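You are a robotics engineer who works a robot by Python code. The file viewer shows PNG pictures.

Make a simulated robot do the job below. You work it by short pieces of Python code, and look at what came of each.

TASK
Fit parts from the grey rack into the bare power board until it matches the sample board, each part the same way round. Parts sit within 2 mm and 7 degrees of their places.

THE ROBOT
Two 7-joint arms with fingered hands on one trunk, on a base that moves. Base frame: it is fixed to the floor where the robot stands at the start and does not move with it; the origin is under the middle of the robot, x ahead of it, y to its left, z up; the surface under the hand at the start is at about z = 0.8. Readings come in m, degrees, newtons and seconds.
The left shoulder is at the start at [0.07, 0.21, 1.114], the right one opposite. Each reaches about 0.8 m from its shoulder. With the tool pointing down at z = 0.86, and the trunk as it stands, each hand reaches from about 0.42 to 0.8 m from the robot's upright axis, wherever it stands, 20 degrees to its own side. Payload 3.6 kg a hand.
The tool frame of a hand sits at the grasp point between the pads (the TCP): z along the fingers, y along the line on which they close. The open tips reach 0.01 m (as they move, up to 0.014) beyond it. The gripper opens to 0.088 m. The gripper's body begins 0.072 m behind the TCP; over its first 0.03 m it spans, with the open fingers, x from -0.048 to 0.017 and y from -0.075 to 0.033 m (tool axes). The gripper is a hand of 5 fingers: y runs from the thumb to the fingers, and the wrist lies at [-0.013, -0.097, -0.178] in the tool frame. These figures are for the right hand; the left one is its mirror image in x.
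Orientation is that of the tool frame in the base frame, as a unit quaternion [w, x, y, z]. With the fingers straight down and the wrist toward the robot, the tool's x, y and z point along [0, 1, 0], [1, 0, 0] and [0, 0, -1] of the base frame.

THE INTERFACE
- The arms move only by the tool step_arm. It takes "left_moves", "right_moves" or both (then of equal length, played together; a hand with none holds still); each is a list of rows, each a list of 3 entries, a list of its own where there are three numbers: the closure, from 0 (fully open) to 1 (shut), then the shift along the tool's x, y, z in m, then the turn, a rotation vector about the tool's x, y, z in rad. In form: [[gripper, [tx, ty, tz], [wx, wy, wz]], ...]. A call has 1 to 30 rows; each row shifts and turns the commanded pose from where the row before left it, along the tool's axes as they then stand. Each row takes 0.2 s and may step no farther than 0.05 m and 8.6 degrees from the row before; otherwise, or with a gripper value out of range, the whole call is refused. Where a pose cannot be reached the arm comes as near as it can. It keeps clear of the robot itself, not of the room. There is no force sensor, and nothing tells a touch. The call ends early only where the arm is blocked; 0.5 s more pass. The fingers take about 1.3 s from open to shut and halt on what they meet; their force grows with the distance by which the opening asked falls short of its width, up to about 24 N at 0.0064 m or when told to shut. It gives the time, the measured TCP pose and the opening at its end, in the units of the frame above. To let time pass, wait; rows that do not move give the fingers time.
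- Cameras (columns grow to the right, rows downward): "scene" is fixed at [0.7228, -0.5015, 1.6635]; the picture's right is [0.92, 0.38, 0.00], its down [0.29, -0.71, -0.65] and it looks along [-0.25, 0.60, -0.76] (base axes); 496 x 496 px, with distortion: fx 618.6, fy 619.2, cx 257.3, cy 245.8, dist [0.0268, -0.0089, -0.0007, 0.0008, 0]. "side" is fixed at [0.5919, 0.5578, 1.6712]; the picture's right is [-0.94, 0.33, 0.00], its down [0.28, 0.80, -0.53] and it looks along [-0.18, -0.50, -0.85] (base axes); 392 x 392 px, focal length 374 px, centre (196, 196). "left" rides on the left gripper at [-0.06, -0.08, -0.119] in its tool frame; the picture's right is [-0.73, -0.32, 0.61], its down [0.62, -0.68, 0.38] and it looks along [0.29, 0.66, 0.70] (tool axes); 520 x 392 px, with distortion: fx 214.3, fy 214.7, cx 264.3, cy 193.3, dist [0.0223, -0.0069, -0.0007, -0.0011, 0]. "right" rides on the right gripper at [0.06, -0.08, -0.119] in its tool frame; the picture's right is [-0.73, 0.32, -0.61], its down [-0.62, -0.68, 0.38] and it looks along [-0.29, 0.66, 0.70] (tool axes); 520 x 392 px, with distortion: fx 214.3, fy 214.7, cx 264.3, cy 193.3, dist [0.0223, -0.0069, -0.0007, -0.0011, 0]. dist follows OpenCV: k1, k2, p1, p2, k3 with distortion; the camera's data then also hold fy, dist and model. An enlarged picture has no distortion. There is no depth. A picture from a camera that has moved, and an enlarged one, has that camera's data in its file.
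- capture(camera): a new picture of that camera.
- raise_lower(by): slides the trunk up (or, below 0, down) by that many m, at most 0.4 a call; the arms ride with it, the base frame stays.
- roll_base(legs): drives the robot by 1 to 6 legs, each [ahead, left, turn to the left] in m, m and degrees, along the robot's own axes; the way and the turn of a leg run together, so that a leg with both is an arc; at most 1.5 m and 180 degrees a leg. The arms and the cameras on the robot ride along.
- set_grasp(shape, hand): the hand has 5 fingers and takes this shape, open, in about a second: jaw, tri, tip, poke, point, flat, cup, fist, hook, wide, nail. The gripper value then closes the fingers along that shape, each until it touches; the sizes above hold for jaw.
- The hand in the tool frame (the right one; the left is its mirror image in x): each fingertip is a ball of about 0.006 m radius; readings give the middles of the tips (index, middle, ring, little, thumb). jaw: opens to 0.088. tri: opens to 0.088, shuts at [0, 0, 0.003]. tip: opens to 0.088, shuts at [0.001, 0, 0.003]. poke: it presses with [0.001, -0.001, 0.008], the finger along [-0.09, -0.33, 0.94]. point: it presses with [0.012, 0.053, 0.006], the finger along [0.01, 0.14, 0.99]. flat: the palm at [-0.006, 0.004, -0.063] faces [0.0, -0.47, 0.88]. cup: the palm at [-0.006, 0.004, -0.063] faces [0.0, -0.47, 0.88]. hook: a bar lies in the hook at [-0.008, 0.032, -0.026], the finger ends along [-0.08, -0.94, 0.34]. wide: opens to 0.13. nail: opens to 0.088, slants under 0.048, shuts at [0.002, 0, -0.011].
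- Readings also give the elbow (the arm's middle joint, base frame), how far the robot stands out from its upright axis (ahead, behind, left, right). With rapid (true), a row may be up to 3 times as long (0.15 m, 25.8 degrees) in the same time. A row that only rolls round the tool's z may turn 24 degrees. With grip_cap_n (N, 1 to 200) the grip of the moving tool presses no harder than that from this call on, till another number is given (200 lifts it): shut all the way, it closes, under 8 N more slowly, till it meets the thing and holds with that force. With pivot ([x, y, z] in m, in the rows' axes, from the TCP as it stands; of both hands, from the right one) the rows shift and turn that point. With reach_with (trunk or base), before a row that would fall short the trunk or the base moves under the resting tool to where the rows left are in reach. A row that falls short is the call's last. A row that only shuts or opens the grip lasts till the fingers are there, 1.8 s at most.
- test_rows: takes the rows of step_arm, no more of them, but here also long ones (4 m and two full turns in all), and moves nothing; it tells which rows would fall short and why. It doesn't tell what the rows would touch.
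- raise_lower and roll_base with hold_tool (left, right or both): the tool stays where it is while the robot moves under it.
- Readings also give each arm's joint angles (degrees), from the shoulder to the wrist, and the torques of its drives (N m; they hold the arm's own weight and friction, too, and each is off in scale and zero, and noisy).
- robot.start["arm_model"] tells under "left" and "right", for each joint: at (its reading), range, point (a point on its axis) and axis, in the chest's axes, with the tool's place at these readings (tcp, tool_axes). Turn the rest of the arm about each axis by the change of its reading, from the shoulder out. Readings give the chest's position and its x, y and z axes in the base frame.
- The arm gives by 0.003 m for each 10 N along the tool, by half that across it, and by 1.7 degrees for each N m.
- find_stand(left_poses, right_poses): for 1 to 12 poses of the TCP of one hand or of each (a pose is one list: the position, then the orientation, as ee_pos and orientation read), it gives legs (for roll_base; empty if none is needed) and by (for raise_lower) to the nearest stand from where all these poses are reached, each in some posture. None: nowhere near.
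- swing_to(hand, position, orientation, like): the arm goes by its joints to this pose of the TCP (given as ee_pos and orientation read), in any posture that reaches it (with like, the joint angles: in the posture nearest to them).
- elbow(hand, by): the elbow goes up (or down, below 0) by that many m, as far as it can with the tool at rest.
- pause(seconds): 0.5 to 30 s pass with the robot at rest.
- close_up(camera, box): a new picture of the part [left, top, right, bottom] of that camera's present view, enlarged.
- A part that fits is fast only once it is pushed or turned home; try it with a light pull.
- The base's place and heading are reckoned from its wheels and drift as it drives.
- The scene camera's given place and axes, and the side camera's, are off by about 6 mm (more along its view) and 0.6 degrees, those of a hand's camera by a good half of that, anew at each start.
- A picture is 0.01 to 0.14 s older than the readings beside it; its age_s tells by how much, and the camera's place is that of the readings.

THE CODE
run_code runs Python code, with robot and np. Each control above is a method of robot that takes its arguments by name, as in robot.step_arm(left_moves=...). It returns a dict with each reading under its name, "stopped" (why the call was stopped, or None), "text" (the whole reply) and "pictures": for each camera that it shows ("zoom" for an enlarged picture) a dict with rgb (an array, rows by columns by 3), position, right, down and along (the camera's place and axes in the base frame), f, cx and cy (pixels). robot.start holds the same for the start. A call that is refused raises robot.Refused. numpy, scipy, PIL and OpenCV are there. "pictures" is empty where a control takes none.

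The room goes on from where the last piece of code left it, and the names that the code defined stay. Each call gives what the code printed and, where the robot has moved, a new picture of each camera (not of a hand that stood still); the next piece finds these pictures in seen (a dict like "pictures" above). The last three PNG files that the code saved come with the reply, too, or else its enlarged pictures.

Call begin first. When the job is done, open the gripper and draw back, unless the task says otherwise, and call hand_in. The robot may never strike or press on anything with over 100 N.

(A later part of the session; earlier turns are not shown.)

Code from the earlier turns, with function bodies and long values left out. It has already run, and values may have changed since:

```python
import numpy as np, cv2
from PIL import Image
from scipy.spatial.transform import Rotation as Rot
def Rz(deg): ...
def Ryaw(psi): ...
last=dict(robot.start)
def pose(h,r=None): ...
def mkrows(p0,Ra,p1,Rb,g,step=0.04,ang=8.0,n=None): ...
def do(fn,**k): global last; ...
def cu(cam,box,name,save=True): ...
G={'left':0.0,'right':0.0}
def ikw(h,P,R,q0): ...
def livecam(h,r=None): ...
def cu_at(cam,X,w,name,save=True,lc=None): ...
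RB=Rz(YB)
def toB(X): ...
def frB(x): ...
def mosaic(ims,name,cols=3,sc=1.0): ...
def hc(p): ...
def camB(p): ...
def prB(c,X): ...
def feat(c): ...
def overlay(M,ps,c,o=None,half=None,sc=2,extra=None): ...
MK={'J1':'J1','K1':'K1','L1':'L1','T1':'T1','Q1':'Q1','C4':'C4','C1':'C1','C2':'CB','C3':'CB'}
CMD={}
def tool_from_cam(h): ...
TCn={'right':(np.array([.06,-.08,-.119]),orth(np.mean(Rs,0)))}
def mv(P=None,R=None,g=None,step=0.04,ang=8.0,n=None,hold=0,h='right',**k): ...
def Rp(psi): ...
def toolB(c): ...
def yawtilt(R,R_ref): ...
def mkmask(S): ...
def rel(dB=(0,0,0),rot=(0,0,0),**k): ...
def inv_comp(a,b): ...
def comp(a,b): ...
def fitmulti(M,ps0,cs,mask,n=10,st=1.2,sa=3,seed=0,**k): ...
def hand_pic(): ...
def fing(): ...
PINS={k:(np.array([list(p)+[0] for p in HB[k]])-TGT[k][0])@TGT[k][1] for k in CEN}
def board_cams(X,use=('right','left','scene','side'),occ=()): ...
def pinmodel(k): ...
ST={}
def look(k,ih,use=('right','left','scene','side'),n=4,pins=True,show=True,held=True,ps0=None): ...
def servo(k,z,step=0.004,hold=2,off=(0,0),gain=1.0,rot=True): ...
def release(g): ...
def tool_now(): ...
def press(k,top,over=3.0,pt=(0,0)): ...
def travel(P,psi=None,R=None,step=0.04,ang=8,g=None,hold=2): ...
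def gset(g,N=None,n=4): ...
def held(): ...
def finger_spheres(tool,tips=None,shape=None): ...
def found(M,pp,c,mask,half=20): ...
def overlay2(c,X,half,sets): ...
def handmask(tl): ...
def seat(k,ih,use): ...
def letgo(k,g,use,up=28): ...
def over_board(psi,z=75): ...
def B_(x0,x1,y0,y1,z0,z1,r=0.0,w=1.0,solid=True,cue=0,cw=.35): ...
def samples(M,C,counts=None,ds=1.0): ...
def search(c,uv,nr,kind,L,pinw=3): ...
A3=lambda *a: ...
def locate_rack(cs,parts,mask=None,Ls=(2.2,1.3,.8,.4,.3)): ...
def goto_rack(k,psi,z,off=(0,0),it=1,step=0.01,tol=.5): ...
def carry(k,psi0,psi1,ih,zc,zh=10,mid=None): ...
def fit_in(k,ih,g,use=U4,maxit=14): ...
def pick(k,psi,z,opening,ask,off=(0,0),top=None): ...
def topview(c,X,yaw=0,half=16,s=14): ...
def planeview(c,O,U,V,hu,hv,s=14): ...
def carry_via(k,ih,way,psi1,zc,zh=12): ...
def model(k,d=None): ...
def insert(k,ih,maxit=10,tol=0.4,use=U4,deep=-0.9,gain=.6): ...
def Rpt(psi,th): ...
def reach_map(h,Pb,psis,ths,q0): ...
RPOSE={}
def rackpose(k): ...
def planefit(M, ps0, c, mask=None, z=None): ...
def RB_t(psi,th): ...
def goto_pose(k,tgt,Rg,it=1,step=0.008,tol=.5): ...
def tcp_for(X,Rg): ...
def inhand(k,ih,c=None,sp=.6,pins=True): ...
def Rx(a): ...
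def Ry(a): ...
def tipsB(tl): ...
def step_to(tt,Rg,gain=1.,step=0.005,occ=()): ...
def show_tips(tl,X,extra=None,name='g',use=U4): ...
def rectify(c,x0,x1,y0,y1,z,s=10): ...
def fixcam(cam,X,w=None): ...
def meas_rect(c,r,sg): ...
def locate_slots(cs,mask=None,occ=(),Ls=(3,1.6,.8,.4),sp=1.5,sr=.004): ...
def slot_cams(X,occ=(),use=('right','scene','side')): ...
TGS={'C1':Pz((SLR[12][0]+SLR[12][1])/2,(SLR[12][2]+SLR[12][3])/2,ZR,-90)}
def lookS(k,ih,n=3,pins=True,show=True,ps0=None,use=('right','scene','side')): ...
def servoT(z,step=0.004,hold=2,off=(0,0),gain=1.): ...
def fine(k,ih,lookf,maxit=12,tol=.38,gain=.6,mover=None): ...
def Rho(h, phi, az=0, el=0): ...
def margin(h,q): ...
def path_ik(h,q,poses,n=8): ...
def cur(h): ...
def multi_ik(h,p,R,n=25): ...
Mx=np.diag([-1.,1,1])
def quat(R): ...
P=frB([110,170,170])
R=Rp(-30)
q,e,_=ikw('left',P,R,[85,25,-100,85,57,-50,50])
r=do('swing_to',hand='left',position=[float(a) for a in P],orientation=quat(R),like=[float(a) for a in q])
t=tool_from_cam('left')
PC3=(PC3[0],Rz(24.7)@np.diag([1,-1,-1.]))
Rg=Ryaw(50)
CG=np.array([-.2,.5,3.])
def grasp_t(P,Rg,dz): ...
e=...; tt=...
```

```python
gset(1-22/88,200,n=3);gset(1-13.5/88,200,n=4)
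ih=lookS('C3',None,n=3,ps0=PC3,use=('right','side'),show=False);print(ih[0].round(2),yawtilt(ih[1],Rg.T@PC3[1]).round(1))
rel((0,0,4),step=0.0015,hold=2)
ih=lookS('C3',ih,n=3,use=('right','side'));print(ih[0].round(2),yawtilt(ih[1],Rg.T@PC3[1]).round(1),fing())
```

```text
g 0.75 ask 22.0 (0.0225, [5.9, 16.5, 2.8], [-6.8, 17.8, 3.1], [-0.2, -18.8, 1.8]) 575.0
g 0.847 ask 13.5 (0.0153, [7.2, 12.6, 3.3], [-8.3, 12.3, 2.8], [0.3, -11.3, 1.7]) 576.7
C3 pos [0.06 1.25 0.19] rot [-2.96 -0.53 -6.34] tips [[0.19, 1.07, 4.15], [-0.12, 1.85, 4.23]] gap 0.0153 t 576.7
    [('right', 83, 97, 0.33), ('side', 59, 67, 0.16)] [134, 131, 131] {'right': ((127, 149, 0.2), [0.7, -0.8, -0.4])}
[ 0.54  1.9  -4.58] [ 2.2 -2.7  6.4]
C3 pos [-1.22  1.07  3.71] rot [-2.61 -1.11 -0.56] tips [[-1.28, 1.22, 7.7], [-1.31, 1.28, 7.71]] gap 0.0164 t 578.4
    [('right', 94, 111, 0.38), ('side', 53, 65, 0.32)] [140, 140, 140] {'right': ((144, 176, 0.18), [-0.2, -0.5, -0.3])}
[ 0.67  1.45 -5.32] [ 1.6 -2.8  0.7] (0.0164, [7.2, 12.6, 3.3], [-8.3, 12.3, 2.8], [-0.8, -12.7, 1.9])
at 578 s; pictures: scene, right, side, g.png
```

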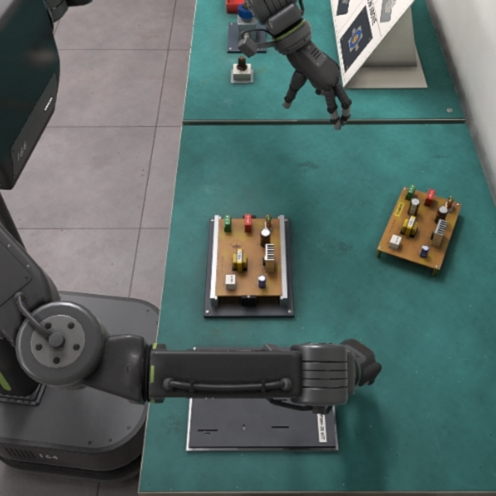

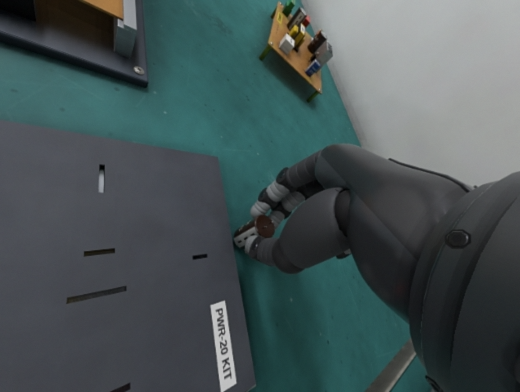

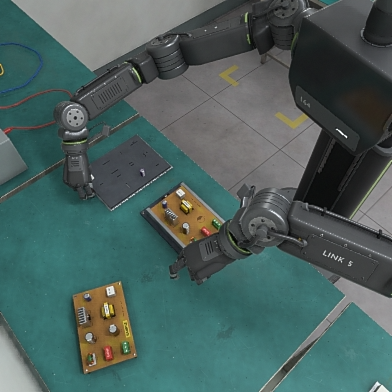

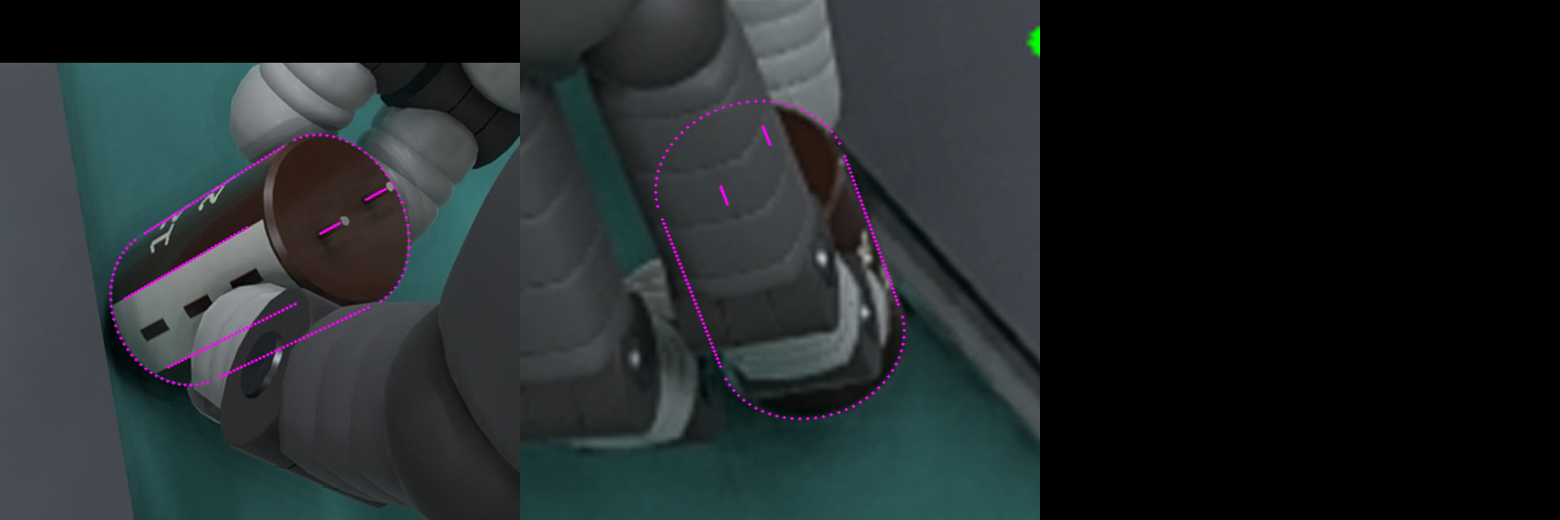

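```python
zc0=toB(CMD['right'][0])[2]-(ST['pp'][0][2]-PC3[0][2]);print('cmd z at contact',zc0)
rel((0,0,24),step=0.006);held()
mv(frB([110,240,170]),h='left',step=0.04)
RW=Rz(-38)@np.diag([1,-1,-1.]);Rf=RW@ih[1].T;Wp=np.array([142,25,PC3[0][2]]);tf=Wp-Rf@ih[0];print(tf.round(1),yawtilt(Rf,Ryaw(0)).round(1))
travel(frB([tf[0]+5,tf[1],zc0+28]),R=RB@Rf,step=0.013,ang=5,hold=0);held()
mv(frB([tf[0],tf[1],zc0+5]),step=0.005,hold=2);print(fing())
def lookF(k,ih,T,h='right',use=('right','scene','side'),n=3,ps0=None,show=True,pins=True):
    # free-space look: hand cameras by their own readings, fixed cameras by their calibration
    C={}
    for cam in use:
        if cam=='right': C[cam]=hand_pic()
    tl=toolB(C['right']);g0=comp(tl,ih) if ps0 is None else ps0
    for cam in use:
        if cam in('scene','side'): C[cam]=fixcam(cam,g0[0]+g0[1]@[0,0,15])
    M=model(MK[k])+(pinmodel(k) if pins else []);cs=list(C.values());mask=handmask(tl)
    pp,st,sc=fitmulti(M,g0,cs,mask,n=n,st=.7,sa=2,sp=2)
    print(k,'pos',(pp[0]-T[0]).round(2),'rot',yawtilt(pp[1],T[1]).round(2),st,sc,'t',last['time'])
    if show: mosaic([overlay(M,pp,c,half=26) for c in cs],'g',3)
    ST.update(pp=pp,tl=tl,ih=inv_comp(tl,pp),C=C,k=k,T=T);return ST['ih']
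TW=(Wp,RW);ih2=lookF('C3',ih,TW,n=5);print(ih2[0].round(2),yawtilt(ih2[1],ih[1]).round(1))
```

```text
cmd z at contact -4.385671914894039
[140.6  24.9  -6. ] [  2.6  -1.9 -12. ]
(0.0144, [8.6, 12.8, 3.2], [-8.1, 12.4, 3.2], [0.0, -12.0, 2.0])
C3 pos [-0.4   1.44  3.05] rot [-0.09  0.03 -0.76] [('right', 84, 104, 0.53), ('scene', 23, 34, 0.83), ('side', 106, 110, 0.29)] [201, 200, 200, 199, 199] t 588.4
[ 1.12  1.81 -3.94] [-0.2 -0.   1.2]
at 588 s; pictures: scene, right, left, side, g.png
```

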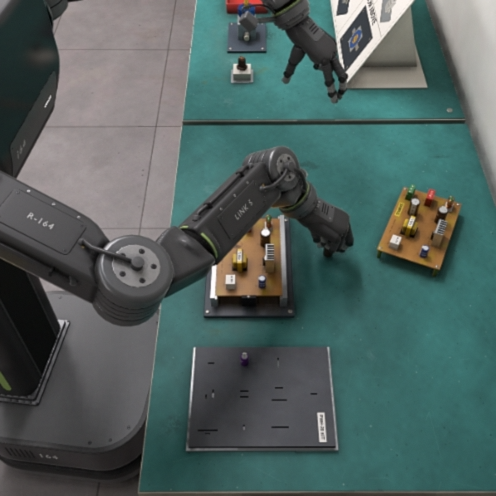

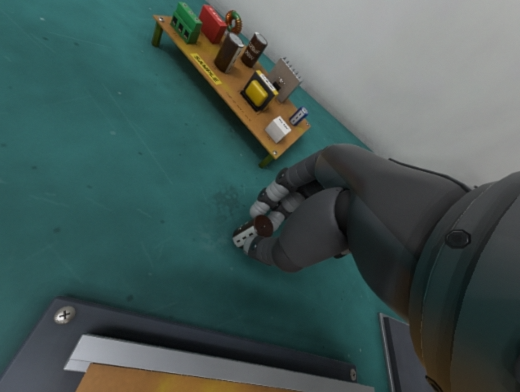

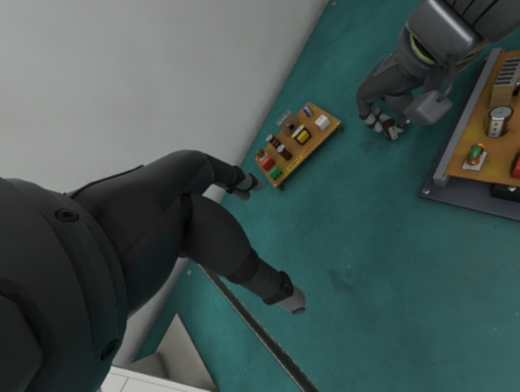

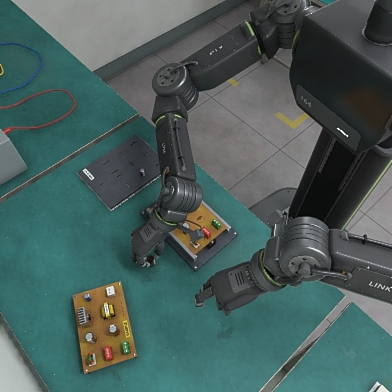

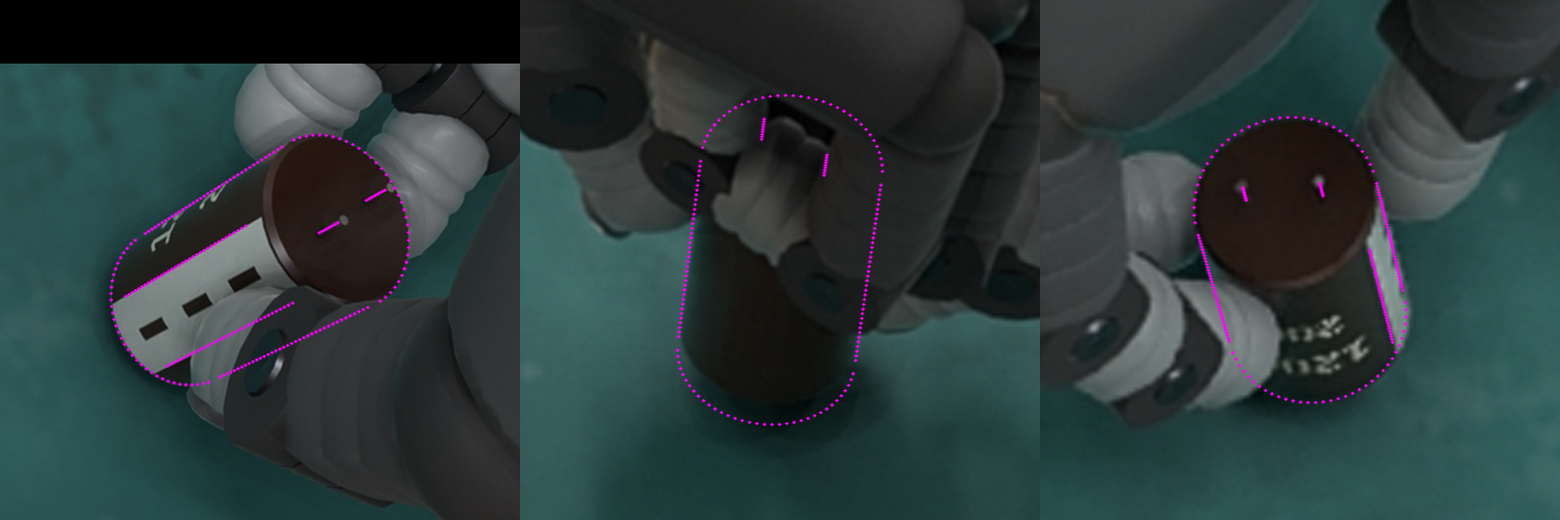

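```python
def fixfit(ps,tl,k='C3'):
    cs=[fixcam(c,ps[0]+ps[1]@[0,0,15]) for c in('scene','side')]
    return fitmulti(model(MK[k])+pinmodel(k),ps,cs,handmask(tl),n=6,st=1.2,sa=1,sp=3,sr=.03),cs
pp=ST['pp'];(pp,st,sc),cs=fixfit((pp[0]+[0,0,1.5],pp[1]),ST['tl']);print(pp[0].round(2),st)
ihp=inhand('C3',ih2)[0]
for i in range(6):
    dz=2 if i==0 else 1.2
    rel((0,0,-dz),n=1,hold=2);c=hand_pic();tl=toolB(c)
    (p2,st,sc),cs=fixfit((pp[0]-[0,0,dz*.7],pp[1]),tl);ihn=inhand('C3',ihp,c)[0];print(i,p2[0].round(2),yawtilt(p2[1],RW).round(1),st,'tool z',tl[0][2].round(2))
    stop=pp[0][2]-p2[0][2]<.35 and i>1;pp=p2;ihp=ihn
    if stop: break
mosaic([overlay(model('CB'),pp,c_,half=26) for c_ in cs],'g',3)
```

```text
[142.12  27.54   4.66] [('scene', 33, 39, 0.19), ('side', 112, 117, 0.14)]
inhand [ 1.66  0.9  -4.82] [-1.  -0.8  0.4] part [140.8  27.1   3.4] [('right', 84, 107, 0.33)] [87, 87, 83]
inhand [ 2.18  0.08 -5.72] [-0.8 -0.4 -0.2] part [141.8  28.    3. ] [('right', 93, 109, 0.2)] [91, 91, 91]
0 [142.48  27.09   2.86] [-0.3  0.9 -1.1] [('scene', 35, 40, 0.15), ('side', 104, 107, 0.12)] tool z -2.83
inhand [ 2.39 -0.25 -6.07] [-0.4 -0.1 -0.3] part [140.   28.9   1.9] [('right', 101, 106, 0.19)] [96, 96, 96]
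1 [141.7   27.19   0.68] [-0.4  0.7 -1.2] [('scene', 40, 43, 0.2), ('side', 101, 104, 0.12)] tool z -4.31
inhand [ 2.2   0.06 -5.75] [ 0.4  0.2 -0. ] part [139.9  26.7   1. ] [('right', 100, 107, 0.23)] [96, 96, 96]
2 [141.82  26.84  -0.07] [-0.4  0.7 -1.4] [('scene', 41, 42, 0.23), ('side', 112, 118, 0.11)] tool z -4.81
inhand [ 2.44 -0.28 -6.36] [-0.7 -0.3  0.6] part [140.3  28.5   0.9] [('right', 97, 103, 0.16)] [93, 93, 93]
3 [141.75  27.19  -0.39] [-0.9  0.3 -2.1] [('scene', 42, 43, 0.24), ('side', 107, 110, 0.08)] tool z -5.55
at 592 s; pictures: scene, right, side, g.png
```

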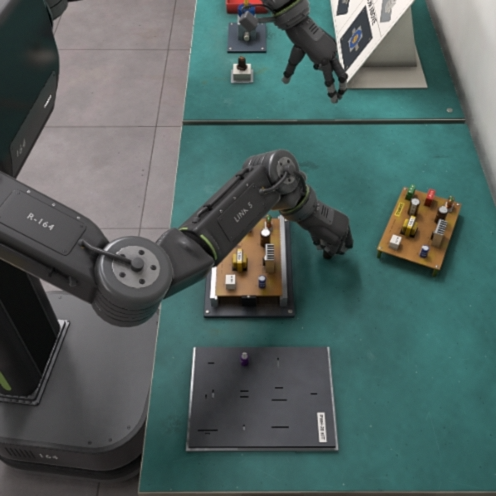

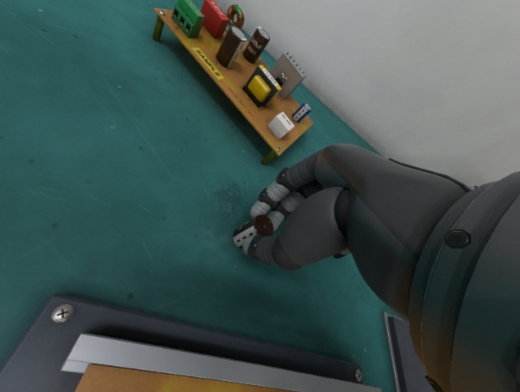

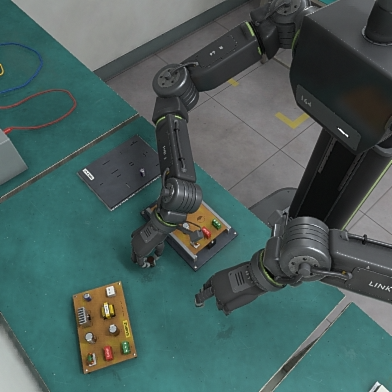

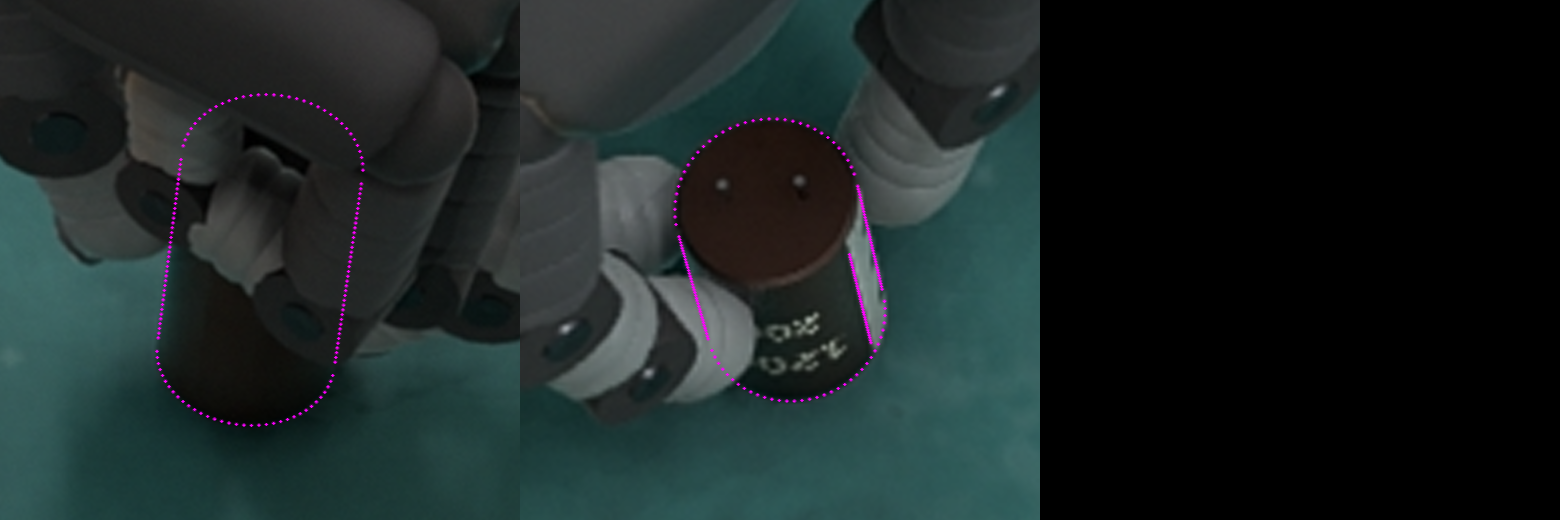

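```python
rel((0,0,-.5),n=1,hold=1);release(1-24/88);release(1-34/88)
rel((0,0,45),step=0.009,hold=0)
print(travel(frB([142,-60,110]),0,hold=1))
far=(np.array([0,0,1000.]),np.eye(3))
(PW,st,sc),cs=fixfit(pp,far);print(PW[0].round(2),yawtilt(PW[1],RW).round(2),st)
mosaic([overlay(model('CB')+pinmodel('C3'),PW,c_,half=26) for c_ in cs],'g',3)
```

```text
(0.0239, [7.3, 17.4, 3.2], [-8.1, 17.9, 3.4], [0.0, -18.2, 1.8])
(0.0343, [6.9, 23.0, 2.8], [-8.6, 22.5, 2.7], [-0.7, -23.5, 1.5])
[-1.43 -1.03 -2.73 -0.06  0.1  -0.05]
[141.69  27.33  -0.56] [-0.11 -0.01 -2.39] [('scene', 88, 107, 0.63), ('side', 144, 156, 0.23)]
at 598 s; pictures: scene, right, side, g.png
```

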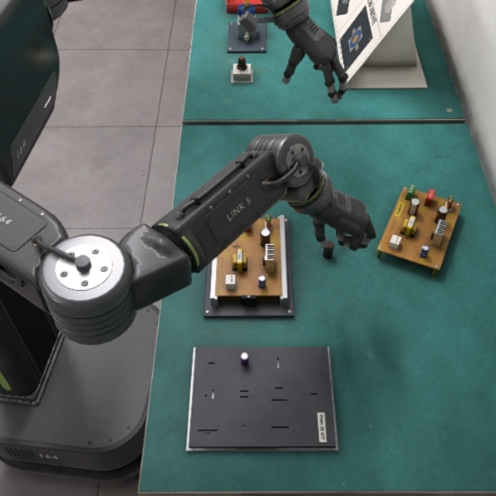

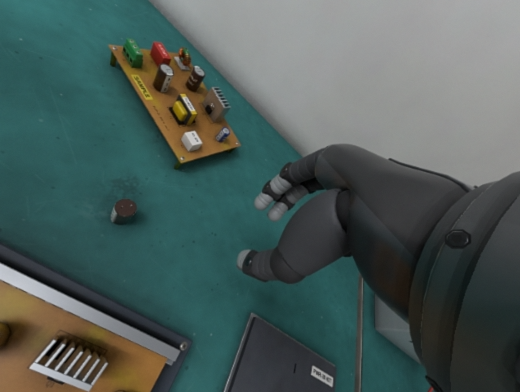

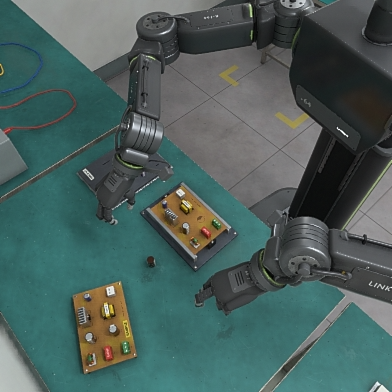

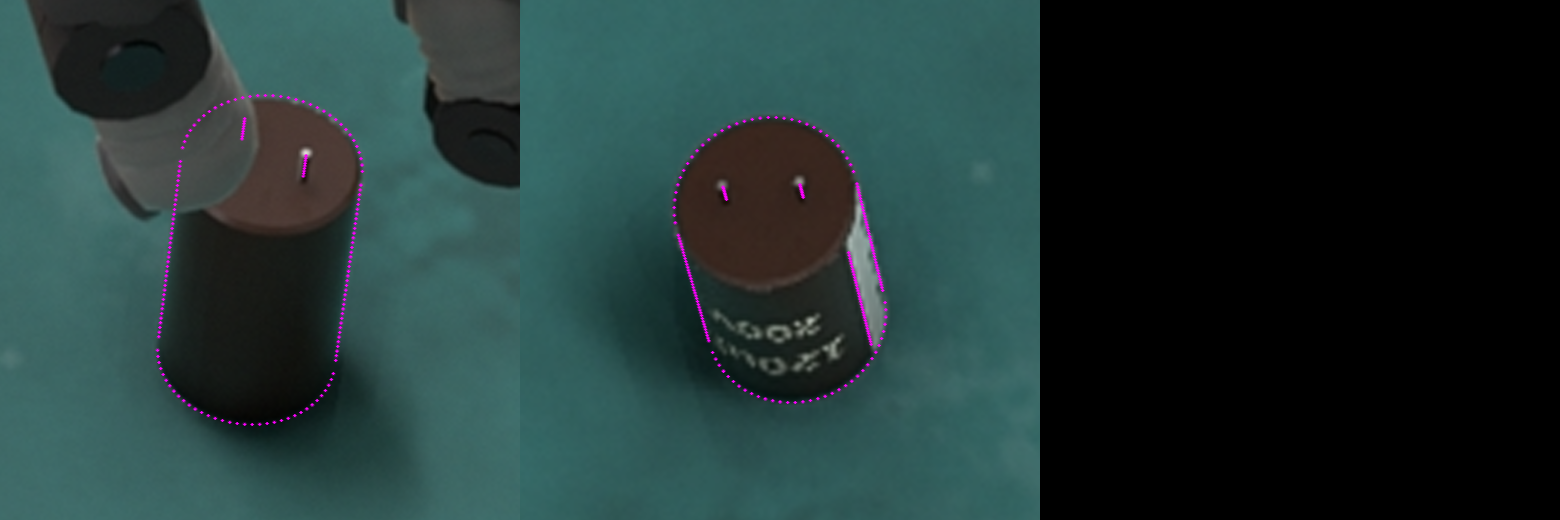

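```python
H=np.array([140,45,88.]);AZ=-7;uax=Rz(AZ)@[0,1,0]
RhR=Rho('right',35,AZ);RhL=Rho('left',0,AZ)
def go(h,Pb,RBm,g=None,step=.04,ang=8,hold=1):
    P0,R_=CMD[h];P=frB(Pb);R=RB@RBm
    t=robot.test_rows(**{h+'_moves':mkrows(P0,R_,P,R,G[h])[:30]})['text'].split('\n')[0]
    if 'every' not in t: print(t);raise RuntimeError('reach')
    e=mv(P,R,g=g,step=step,ang=ang,hold=hold,h=h);print(h,e,last[h+'_joint angles'],'elbow',toB(last[h+'_elbow']).round());return e
go('right',H-uax*60,RhR,g=1-30/88)
go('left',H+uax*60,RhL,g=1-16/88)
for d in(30,20,11):
    r=robot.test_rows(right_moves=mkrows(*CMD['right'],frB(H-uax*d),RB@RhR,G['right'],step=.01),left_moves=mkrows(*CMD['left'],frB(H+uax*d),RB@RhL,G['left'],step=.01));print(d,r['text'][:400])
```

```text
right [-0.55  1.13 -3.13 -0.13  0.26  0.4 ] [47.8, 40.2, -58.3, 85.1, 107.0, -29.2, 66.9] elbow [-246. -301.  156.]
left [-0.63  1.86 -0.03  0.11 -0.03 -0.24] [34.5, 34.0, -44.3, 81.6, 139.0, -23.5, -3.0] elbow [-173.  454.  101.]
30 every row is in reach
left fingertips at the last pose, as now bent (base frame): [[0.575, 0.241, 0.928], [0.575, 0.241, 0.913], [0.542, 0.283, 0.9], [0.54, 0.288, 0.89], [0.548, 0.233, 0.921]]
right fingertips at the last pose, as now bent (base frame): [[0.595, 0.192, 0.912], [0.586, 0.19, 0.9], [0.572, 0.133, 0.905], [0.567, 0.126, 0.897], [0.557, 0.18, 0.931]]
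20 every row is in reach
left fingertips at the last pose, as now bent (base frame): [[0.577, 0.231, 0.928], [0.577, 0.231, 0.913], [0.545, 0.274, 0.9], [0.542, 0.278, 0.89], [0.55, 0.224, 0.921]]
right fingertips at the last pose, as now bent (base frame): [[0.592, 0.202, 0.912], [0.584, 0.199, 0.9], [0.569, 0.143, 0.905], [0.564, 0.135, 0.897], [0.555, 0.19, 0.931]]
11 every row is in reach
left fingertips at the last pose, as now bent (base frame): [[0.58, 0.222, 0.928], [0.58, 0.222, 0.913], [0.547, 0.265, 0.9], [0.545, 0.27, 0.89], [0.553, 0.215, 0.921]]
right fingertips at the last pose, as now bent (base frame): [[0.59, 0.21, 0.912], [0.581, 0.208, 0.9], [0.567, 0.152, 0.905], [0.562, 0.144, 0.897], [0.552, 0.198, 0.931]]
at 604 s; pictures: scene, right, left, side
```

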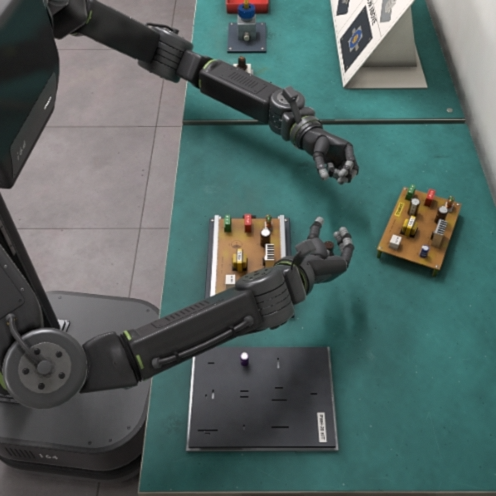

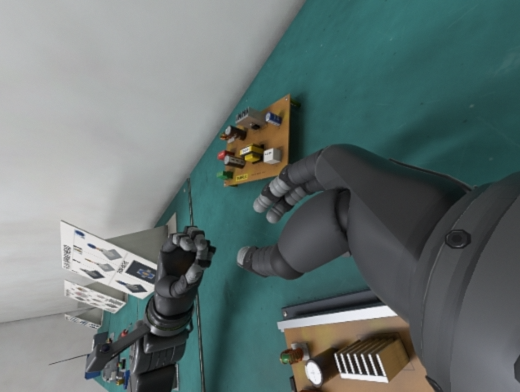

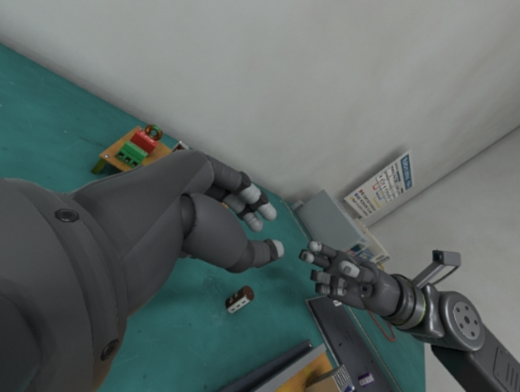

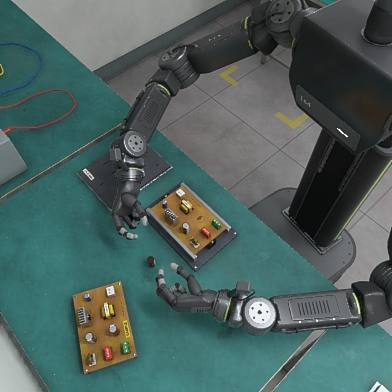

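```python
go('left',H+uax*12,RhL,step=.015);go('right',H-uax*25,RhR,step=.015);go('right',H-uax*13,RhR,step=.004,hold=2)
def tipsH(h,tl=None):
    t,R=tl or (lambda p:(toB(p[0]),RB.T@p[1]))(tool_from_cam(h));f=np.array(last[h+'_fingertips'])*1000;return f[[0,1,4]]@R.T+t
ims=[]
for cam in('scene','side'):
    c=fixcam(cam,H);im=c['rgb'].copy()
    for h,col in(('right',(255,255,0)),('left',(0,255,255))):
        for p in tipsH(h):
            u=prB(c,p[None])[0];d=((p-c['C'])@c['R'])[2];cv2.circle(im,(int(round(u[0])),int(round(u[1]))),int(6*c['f']/d),col,1)
    ims.append(cv2.resize(im,(700,700),interpolation=cv2.INTER_CUBIC))
def hand_picL(): return camB(hc(cu('left',[237,205,324,270],'g0',False)))
for c in(hand_pic(),hand_picL()):
    im=c['rgb'].copy()
    for h,col in(('right',(255,255,0)),('left',(0,255,255))):
        for p in tipsH(h):
            u=prB(c,p[None])[0];d=((p-c['C'])@c['R'])[2];cv2.circle(im,(int(round(u[0])),int(round(u[1]))),int(6*c['f']/d),col,1)
    ims.append(cv2.resize(im,(700,528),interpolation=cv2.INTER_CUBIC))
mosaic(ims,'g',2);print(tipsH('right').round(1),tipsH('left').round(1))
```

```text
left [-0.65  1.13  1.17  0.15 -0.1  -0.17] [37.2, 29.8, -49.6, 81.6, 138.6, -17.3, -3.1] elbow [-164.  427.  103.]
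right [-2.82  0.01 -3.43  0.03  0.26  0.29] [50.2, 37.2, -62.4, 85.8, 100.7, -25.6, 74.4] elbow [-230. -286.  156.]
right [-0.3  -0.01 -2.63  0.03  0.26  0.29] [52.2, 36.3, -65.3, 85.5, 99.9, -23.8, 76.6] elbow [-225. -282.  159.]
[[160.3  34.9  80.2]
 [151.7  36.   66.6]
 [120.5  37.9  98.4]] [[155.5  53.2  95.5]
 [155.9  52.9  81.4]
 [127.   57.4  90.3]]
at 608 s; pictures: scene, right, left, side, g.png
```

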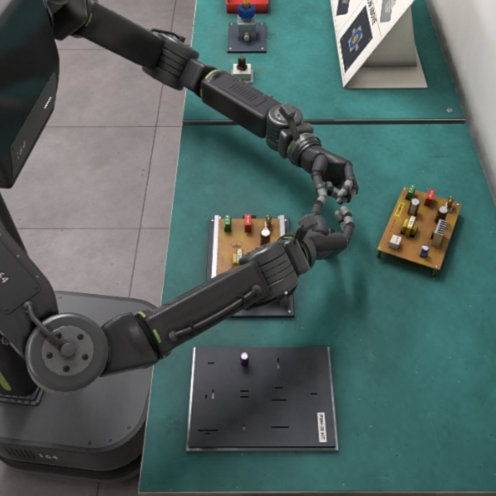

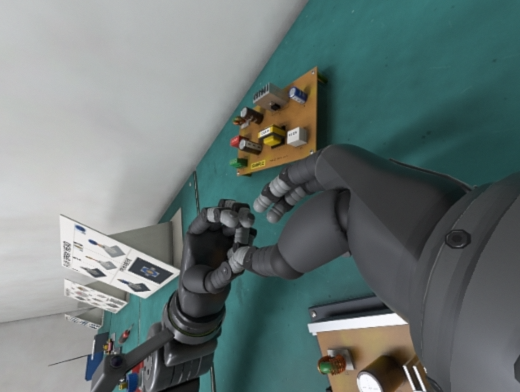

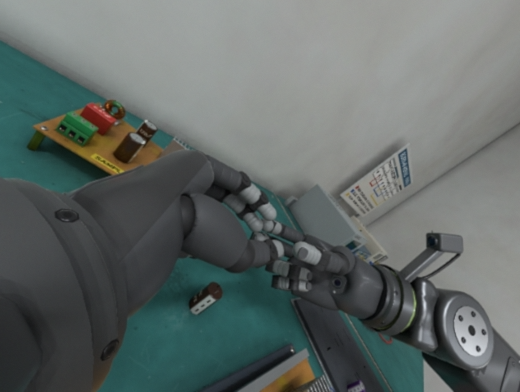

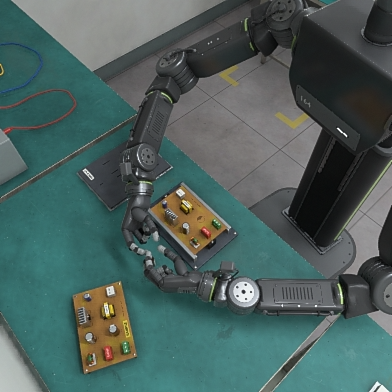

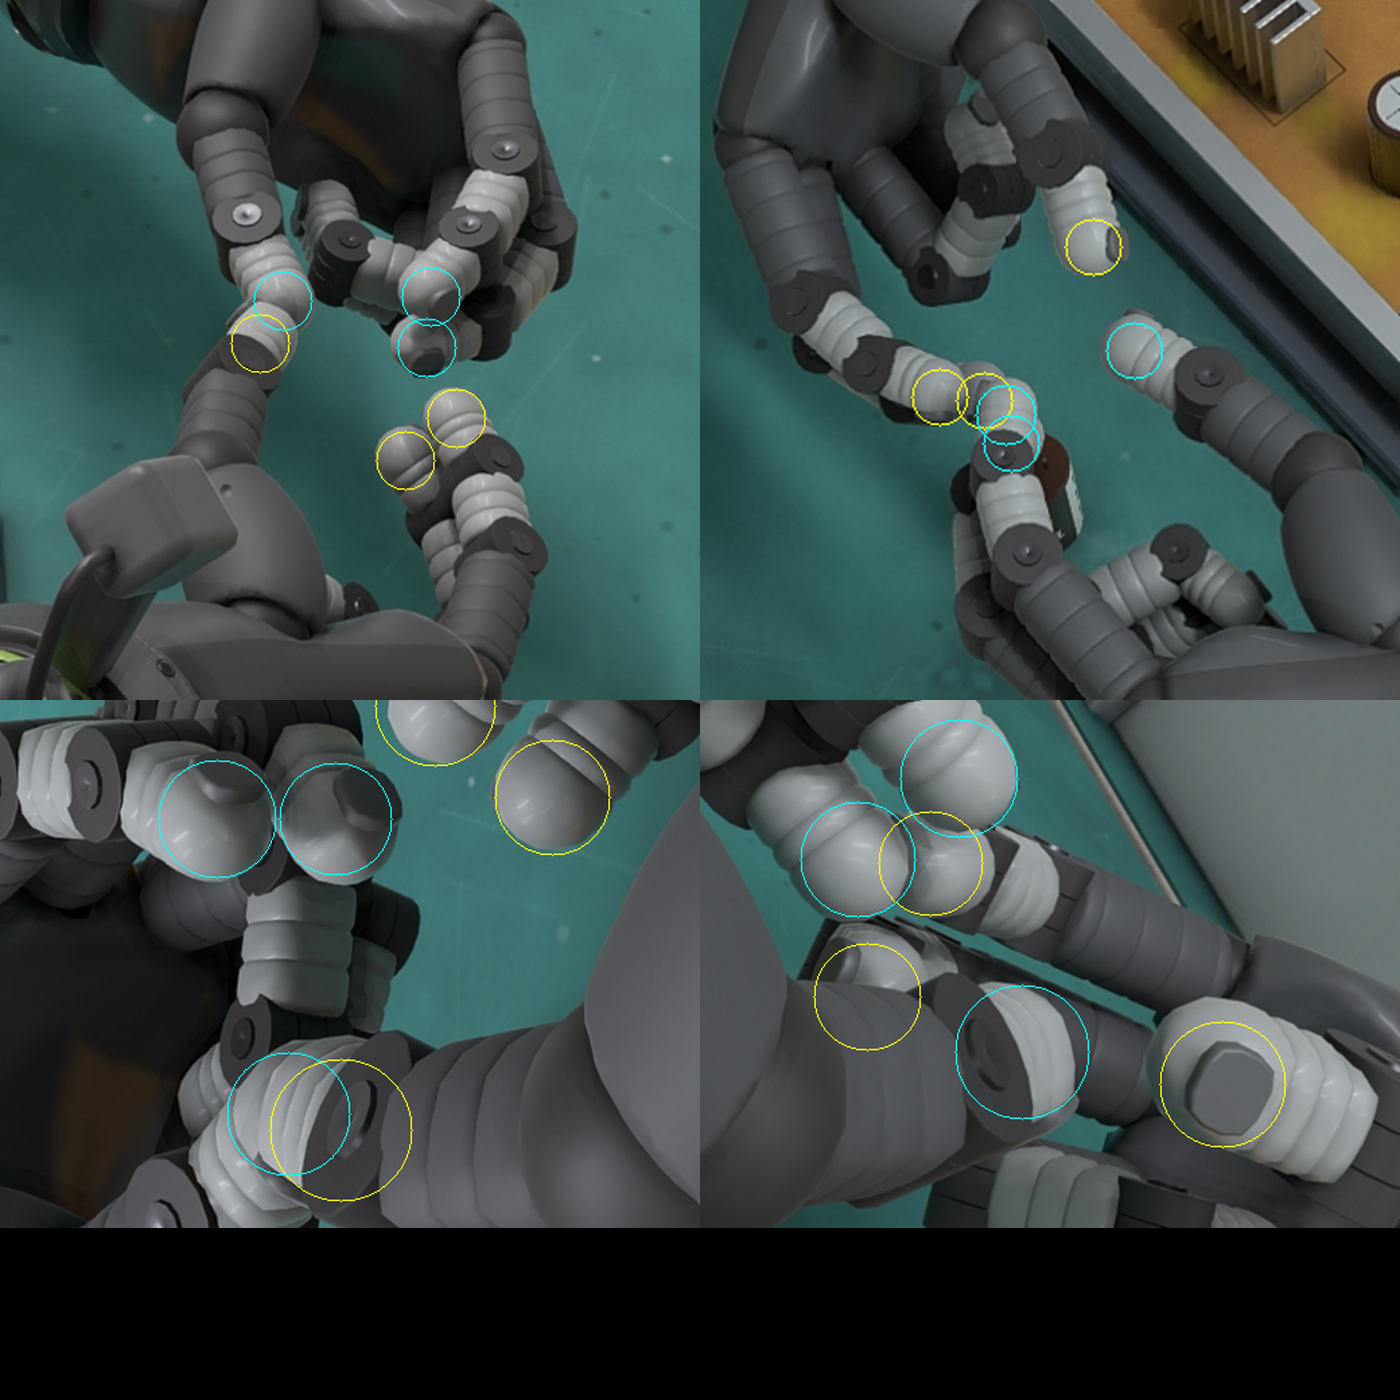

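```python
go('right',H-uax*170,RhR,step=.03,hold=0)
def toolH(h): p=tool_from_cam(h);return toB(p[0]),RB.T@p[1]
def spheresH(h,tl):
    S=finger_spheres(tl,tips=last[h+'_fingertips'],shape=last[h+'_shape'])
    ex=np.array([[-21,-5,-47,10],[-31,-7,-52,10],[-21,12,-42,11],[-33,8,-48,11],[-21,25,-55,13],[-35,20,-62,13],[-5,20,-60,16],[8,20,-60,14],[-15,0,-85,35],[0,-25,-65,22],[-13,-30,-110,42],[60,-84,-125,15.],[45,-88,-150,12],[25,-90,-165,16],[-13,-65,-145,42],[-13,-97,-178,50]],float)
    if h=='left': ex[:,0]*=-1
    ex[:,:3]=ex[:,:3]@tl[1].T+tl[0];return S,ex
def mask2(TL):
    ms={h:[mkmask(s) for s in spheresH(h,tl)] for h,tl in TL.items()}
    def m(c,X):
        o=np.zeros(len(X),bool)
        for h,(a,b) in ms.items():
            o|=a(c,X)
            if c['cam']!=h: o|=b(c,X)
            else:
                q=(X-c['C'])@c['R'];u=214.3*q[:,0]/q[:,2];o|=(u>12.7) if h=='right' else (u<-12.7)
        return o
    return m
def look2(ps0,use,n=3,show=True,k='C3',sp=2):
    TL={h:toolH(h) for h in('left','right')};X=ps0[0]+ps0[1]@[0,0,15];C={}
    for cam in use:
        C[cam]=fixcam(cam,X) if cam in('scene','side') else camB(hc(cu_at(cam,frB(X),87,'g0',False,hc(livecam(cam)))))
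    M=model(MK[k])+pinmodel(k);cs=list(C.values())
    pp,st,sc=fitmulti(M,ps0,cs,mask2(TL),n=n,st=.8,sa=2,sp=sp)
    IH={h:inv_comp(TL[h],pp) for h in TL};print('pos',pp[0].round(2),'drot',yawtilt(pp[1],ps0[1]).round(1),st,sc,'t',last['time'])
    if show: mosaic([overlay(M,(pp),c,half=30) for c in cs],'g',2)
    ST.update(pp=pp,TL=TL,IH=IH,C=C,mask=mask2(TL));return pp
def relH(h,dB=(0,0,0),rot=(0,0,0),**k):
    P,R=CMD[h];Rr=RB@Rot.from_rotvec(np.radians(rot)).as_matrix()@RB.T
    return mv(P+RB@np.array(dB,float)/1000,Rr@R,h=h,**k)
def gsetH(h,ask,n=4):
    G[h]=1-ask/88;do('step_arm',**{h+'_moves':[[G[h],[0,0,0],[0,0,0]]]*n},grip_cap_n=200);f=np.array(last[h+'_fingertips'])*1000;print(h,'ask',ask,'gap',last[h+'_finger_gap'],f[[0,1,4]].round(1).tolist(),last['time'])
PW=(PW[0],Rz(-40.4)@np.diag([1,-1,-1.]));RgL=Ryaw(-30);CGL=np.array([0,.5,3.])
ttL=PW[0]+[0,0,-6.5]-RgL@CGL
go('left',ttL+[0,20,85],RgL,g=1-34/88,hold=0);go('left',ttL+[0,0,22],RgL,step=.015,hold=2)
pp=look2(PW,('left','scene','side'),n=4);print(ST['IH']['left'][0].round(2),ST['TL']['left'][0].round(2),last['left_fingertips'])
```

```text
right [ 1.08  1.78 -1.93  0.09  0.21  0.33] [42.5, 47.2, -47.1, 78.4, 121.5, -42.2, 49.4] elbow [-279. -326.  157.]
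left [-0.11  0.36  0.54 -0.11 -0.04  0.23] [79.4, 22.7, -84.1, 87.0, 53.9, -63.9, 47.1] elbow [-62. 374. 259.]
left [-1.5  -1.17 -1.26 -0.15  0.07  0.23] [73.8, 18.1, -87.4, 80.5, 47.9, -58.0, 49.3] elbow [-67. 351. 228.]
pos [142.03  28.47  -1.99] drot [-0.1 -0.1  1. ] [('left', 106, 123, 0.21), ('scene', 82, 128, 0.49), ('side', 18, 33, 0.9)] [211, 211, 210, 202] t 615.8
[ 0.93  0.91 19.49] [140.8   28.17  17.51] [[-0.0075, 0.0236, 0.0032], [0.0081, 0.0233, 0.003], [0.0209, -0.0058, -0.047], [0.0308, -0.0073, -0.0525], [-0.0001, -0.0235, 0.0033]]
at 616 s; pictures: scene, right, left, side, g.png
```

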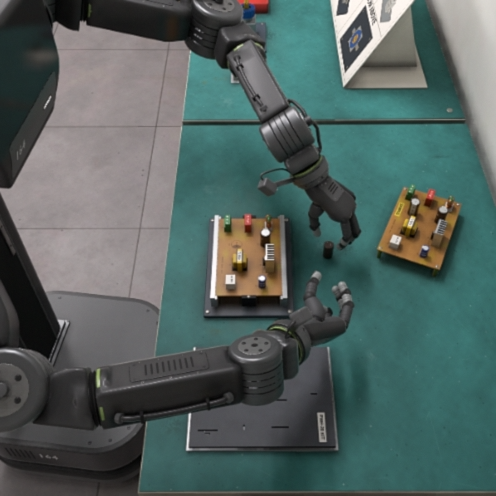

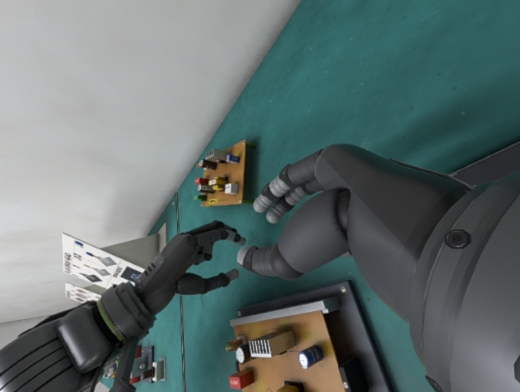

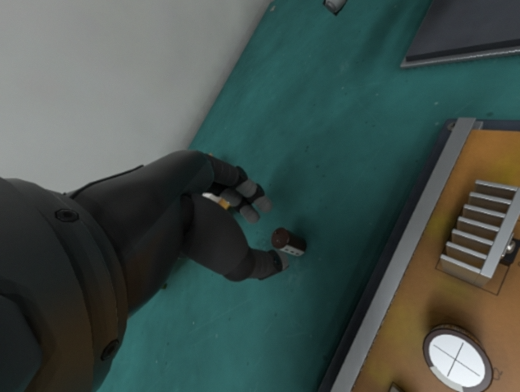

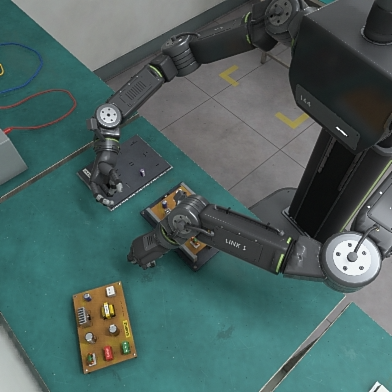

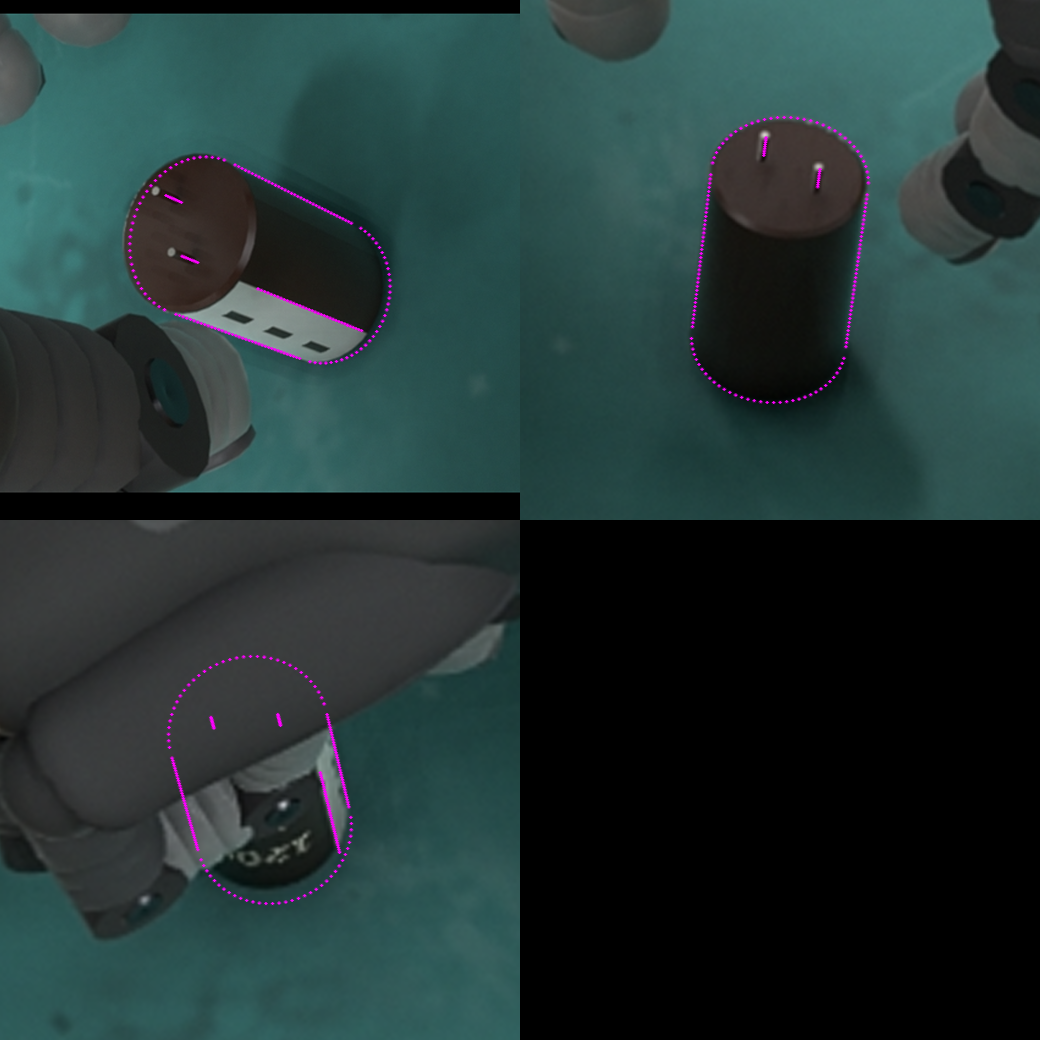

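```python
def relL(show=False):
    pp=look2(PW,('left',),n=5,show=show,sp=.4);t=ST['TL']['left'][0]-(pp[0]-PW[0]);e=t-ttL;print('err',e.round(2));return e
e=relL();relH('left',-e+[0,0,8],step=.006,hold=2)
for i in range(4):
    e=relL()
    if np.abs(e*[1,1,.7]).max()<.5: break
    relH('left',-e*(1 if i==0 else .75),step=.004,hold=2)
e=relL(True)
c=fixcam('scene',PW[0]);im=c['rgb'].copy()
for p in tipsH('left'):
    u=prB(c,p[None])[0];d=((p-c['C'])@c['R'])[2];cv2.circle(im,(int(round(u[0])),int(round(u[1]))),int(6*c['f']/d),(0,255,255),1)
Image.fromarray(cv2.resize(im,(900,900),interpolation=cv2.INTER_CUBIC)).save('h.png');print(tipsH('left')-PW[0])
```

```text
pos [141.63  28.43  -0.48] drot [ 0.  -1.   1.2] [('left', 140, 148, 0.18)] [138, 137, 136, 136, 87] t 615.8
err [-0.4  -0.51 21.48]
pos [142.58  27.64  -0.54] drot [ 0.  -1.   1.2] [('left', 138, 149, 0.16)] [137, 136, 135, 134, 93] t 616.9
err [0.62 0.68 9.97]
pos [141.83  26.96  -0.64] drot [ 0.1 -1.5  1.2] [('left', 120, 136, 0.21)] [122, 122, 119, 119, 91] t 618.0
err [ 0.76  0.59 -0.66]
pos [142.24  26.26  -0.46] drot [ 0.1 -1.6  1.3] [('left', 114, 132, 0.19)] [117, 116, 102, 76, 23] t 618.7
err [-0.07 -0.42 -0.77]
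pos [141.94  27.09  -0.23] drot [ 0.  -1.2  1.2] [('left', 117, 134, 0.19)] [118, 118, 116, 116, 84] t 619.4
err [-0.51 -0.3   0.95]
pos [142.35  27.72   0.36] drot [ 0.2 -0.7  1.4] [('left', 108, 133, 0.19)] [113, 113, 113, 113, 79] t 620.1
err [-0.9  -0.29  0.56]
[[ 16.0957 -17.8794  -5.1557]
 [ 23.5761  -4.1865  -4.9626]
 [-21.1237  11.9175  -5.3625]]
at 620 s; pictures: scene, left, side, g.png, h.png
```

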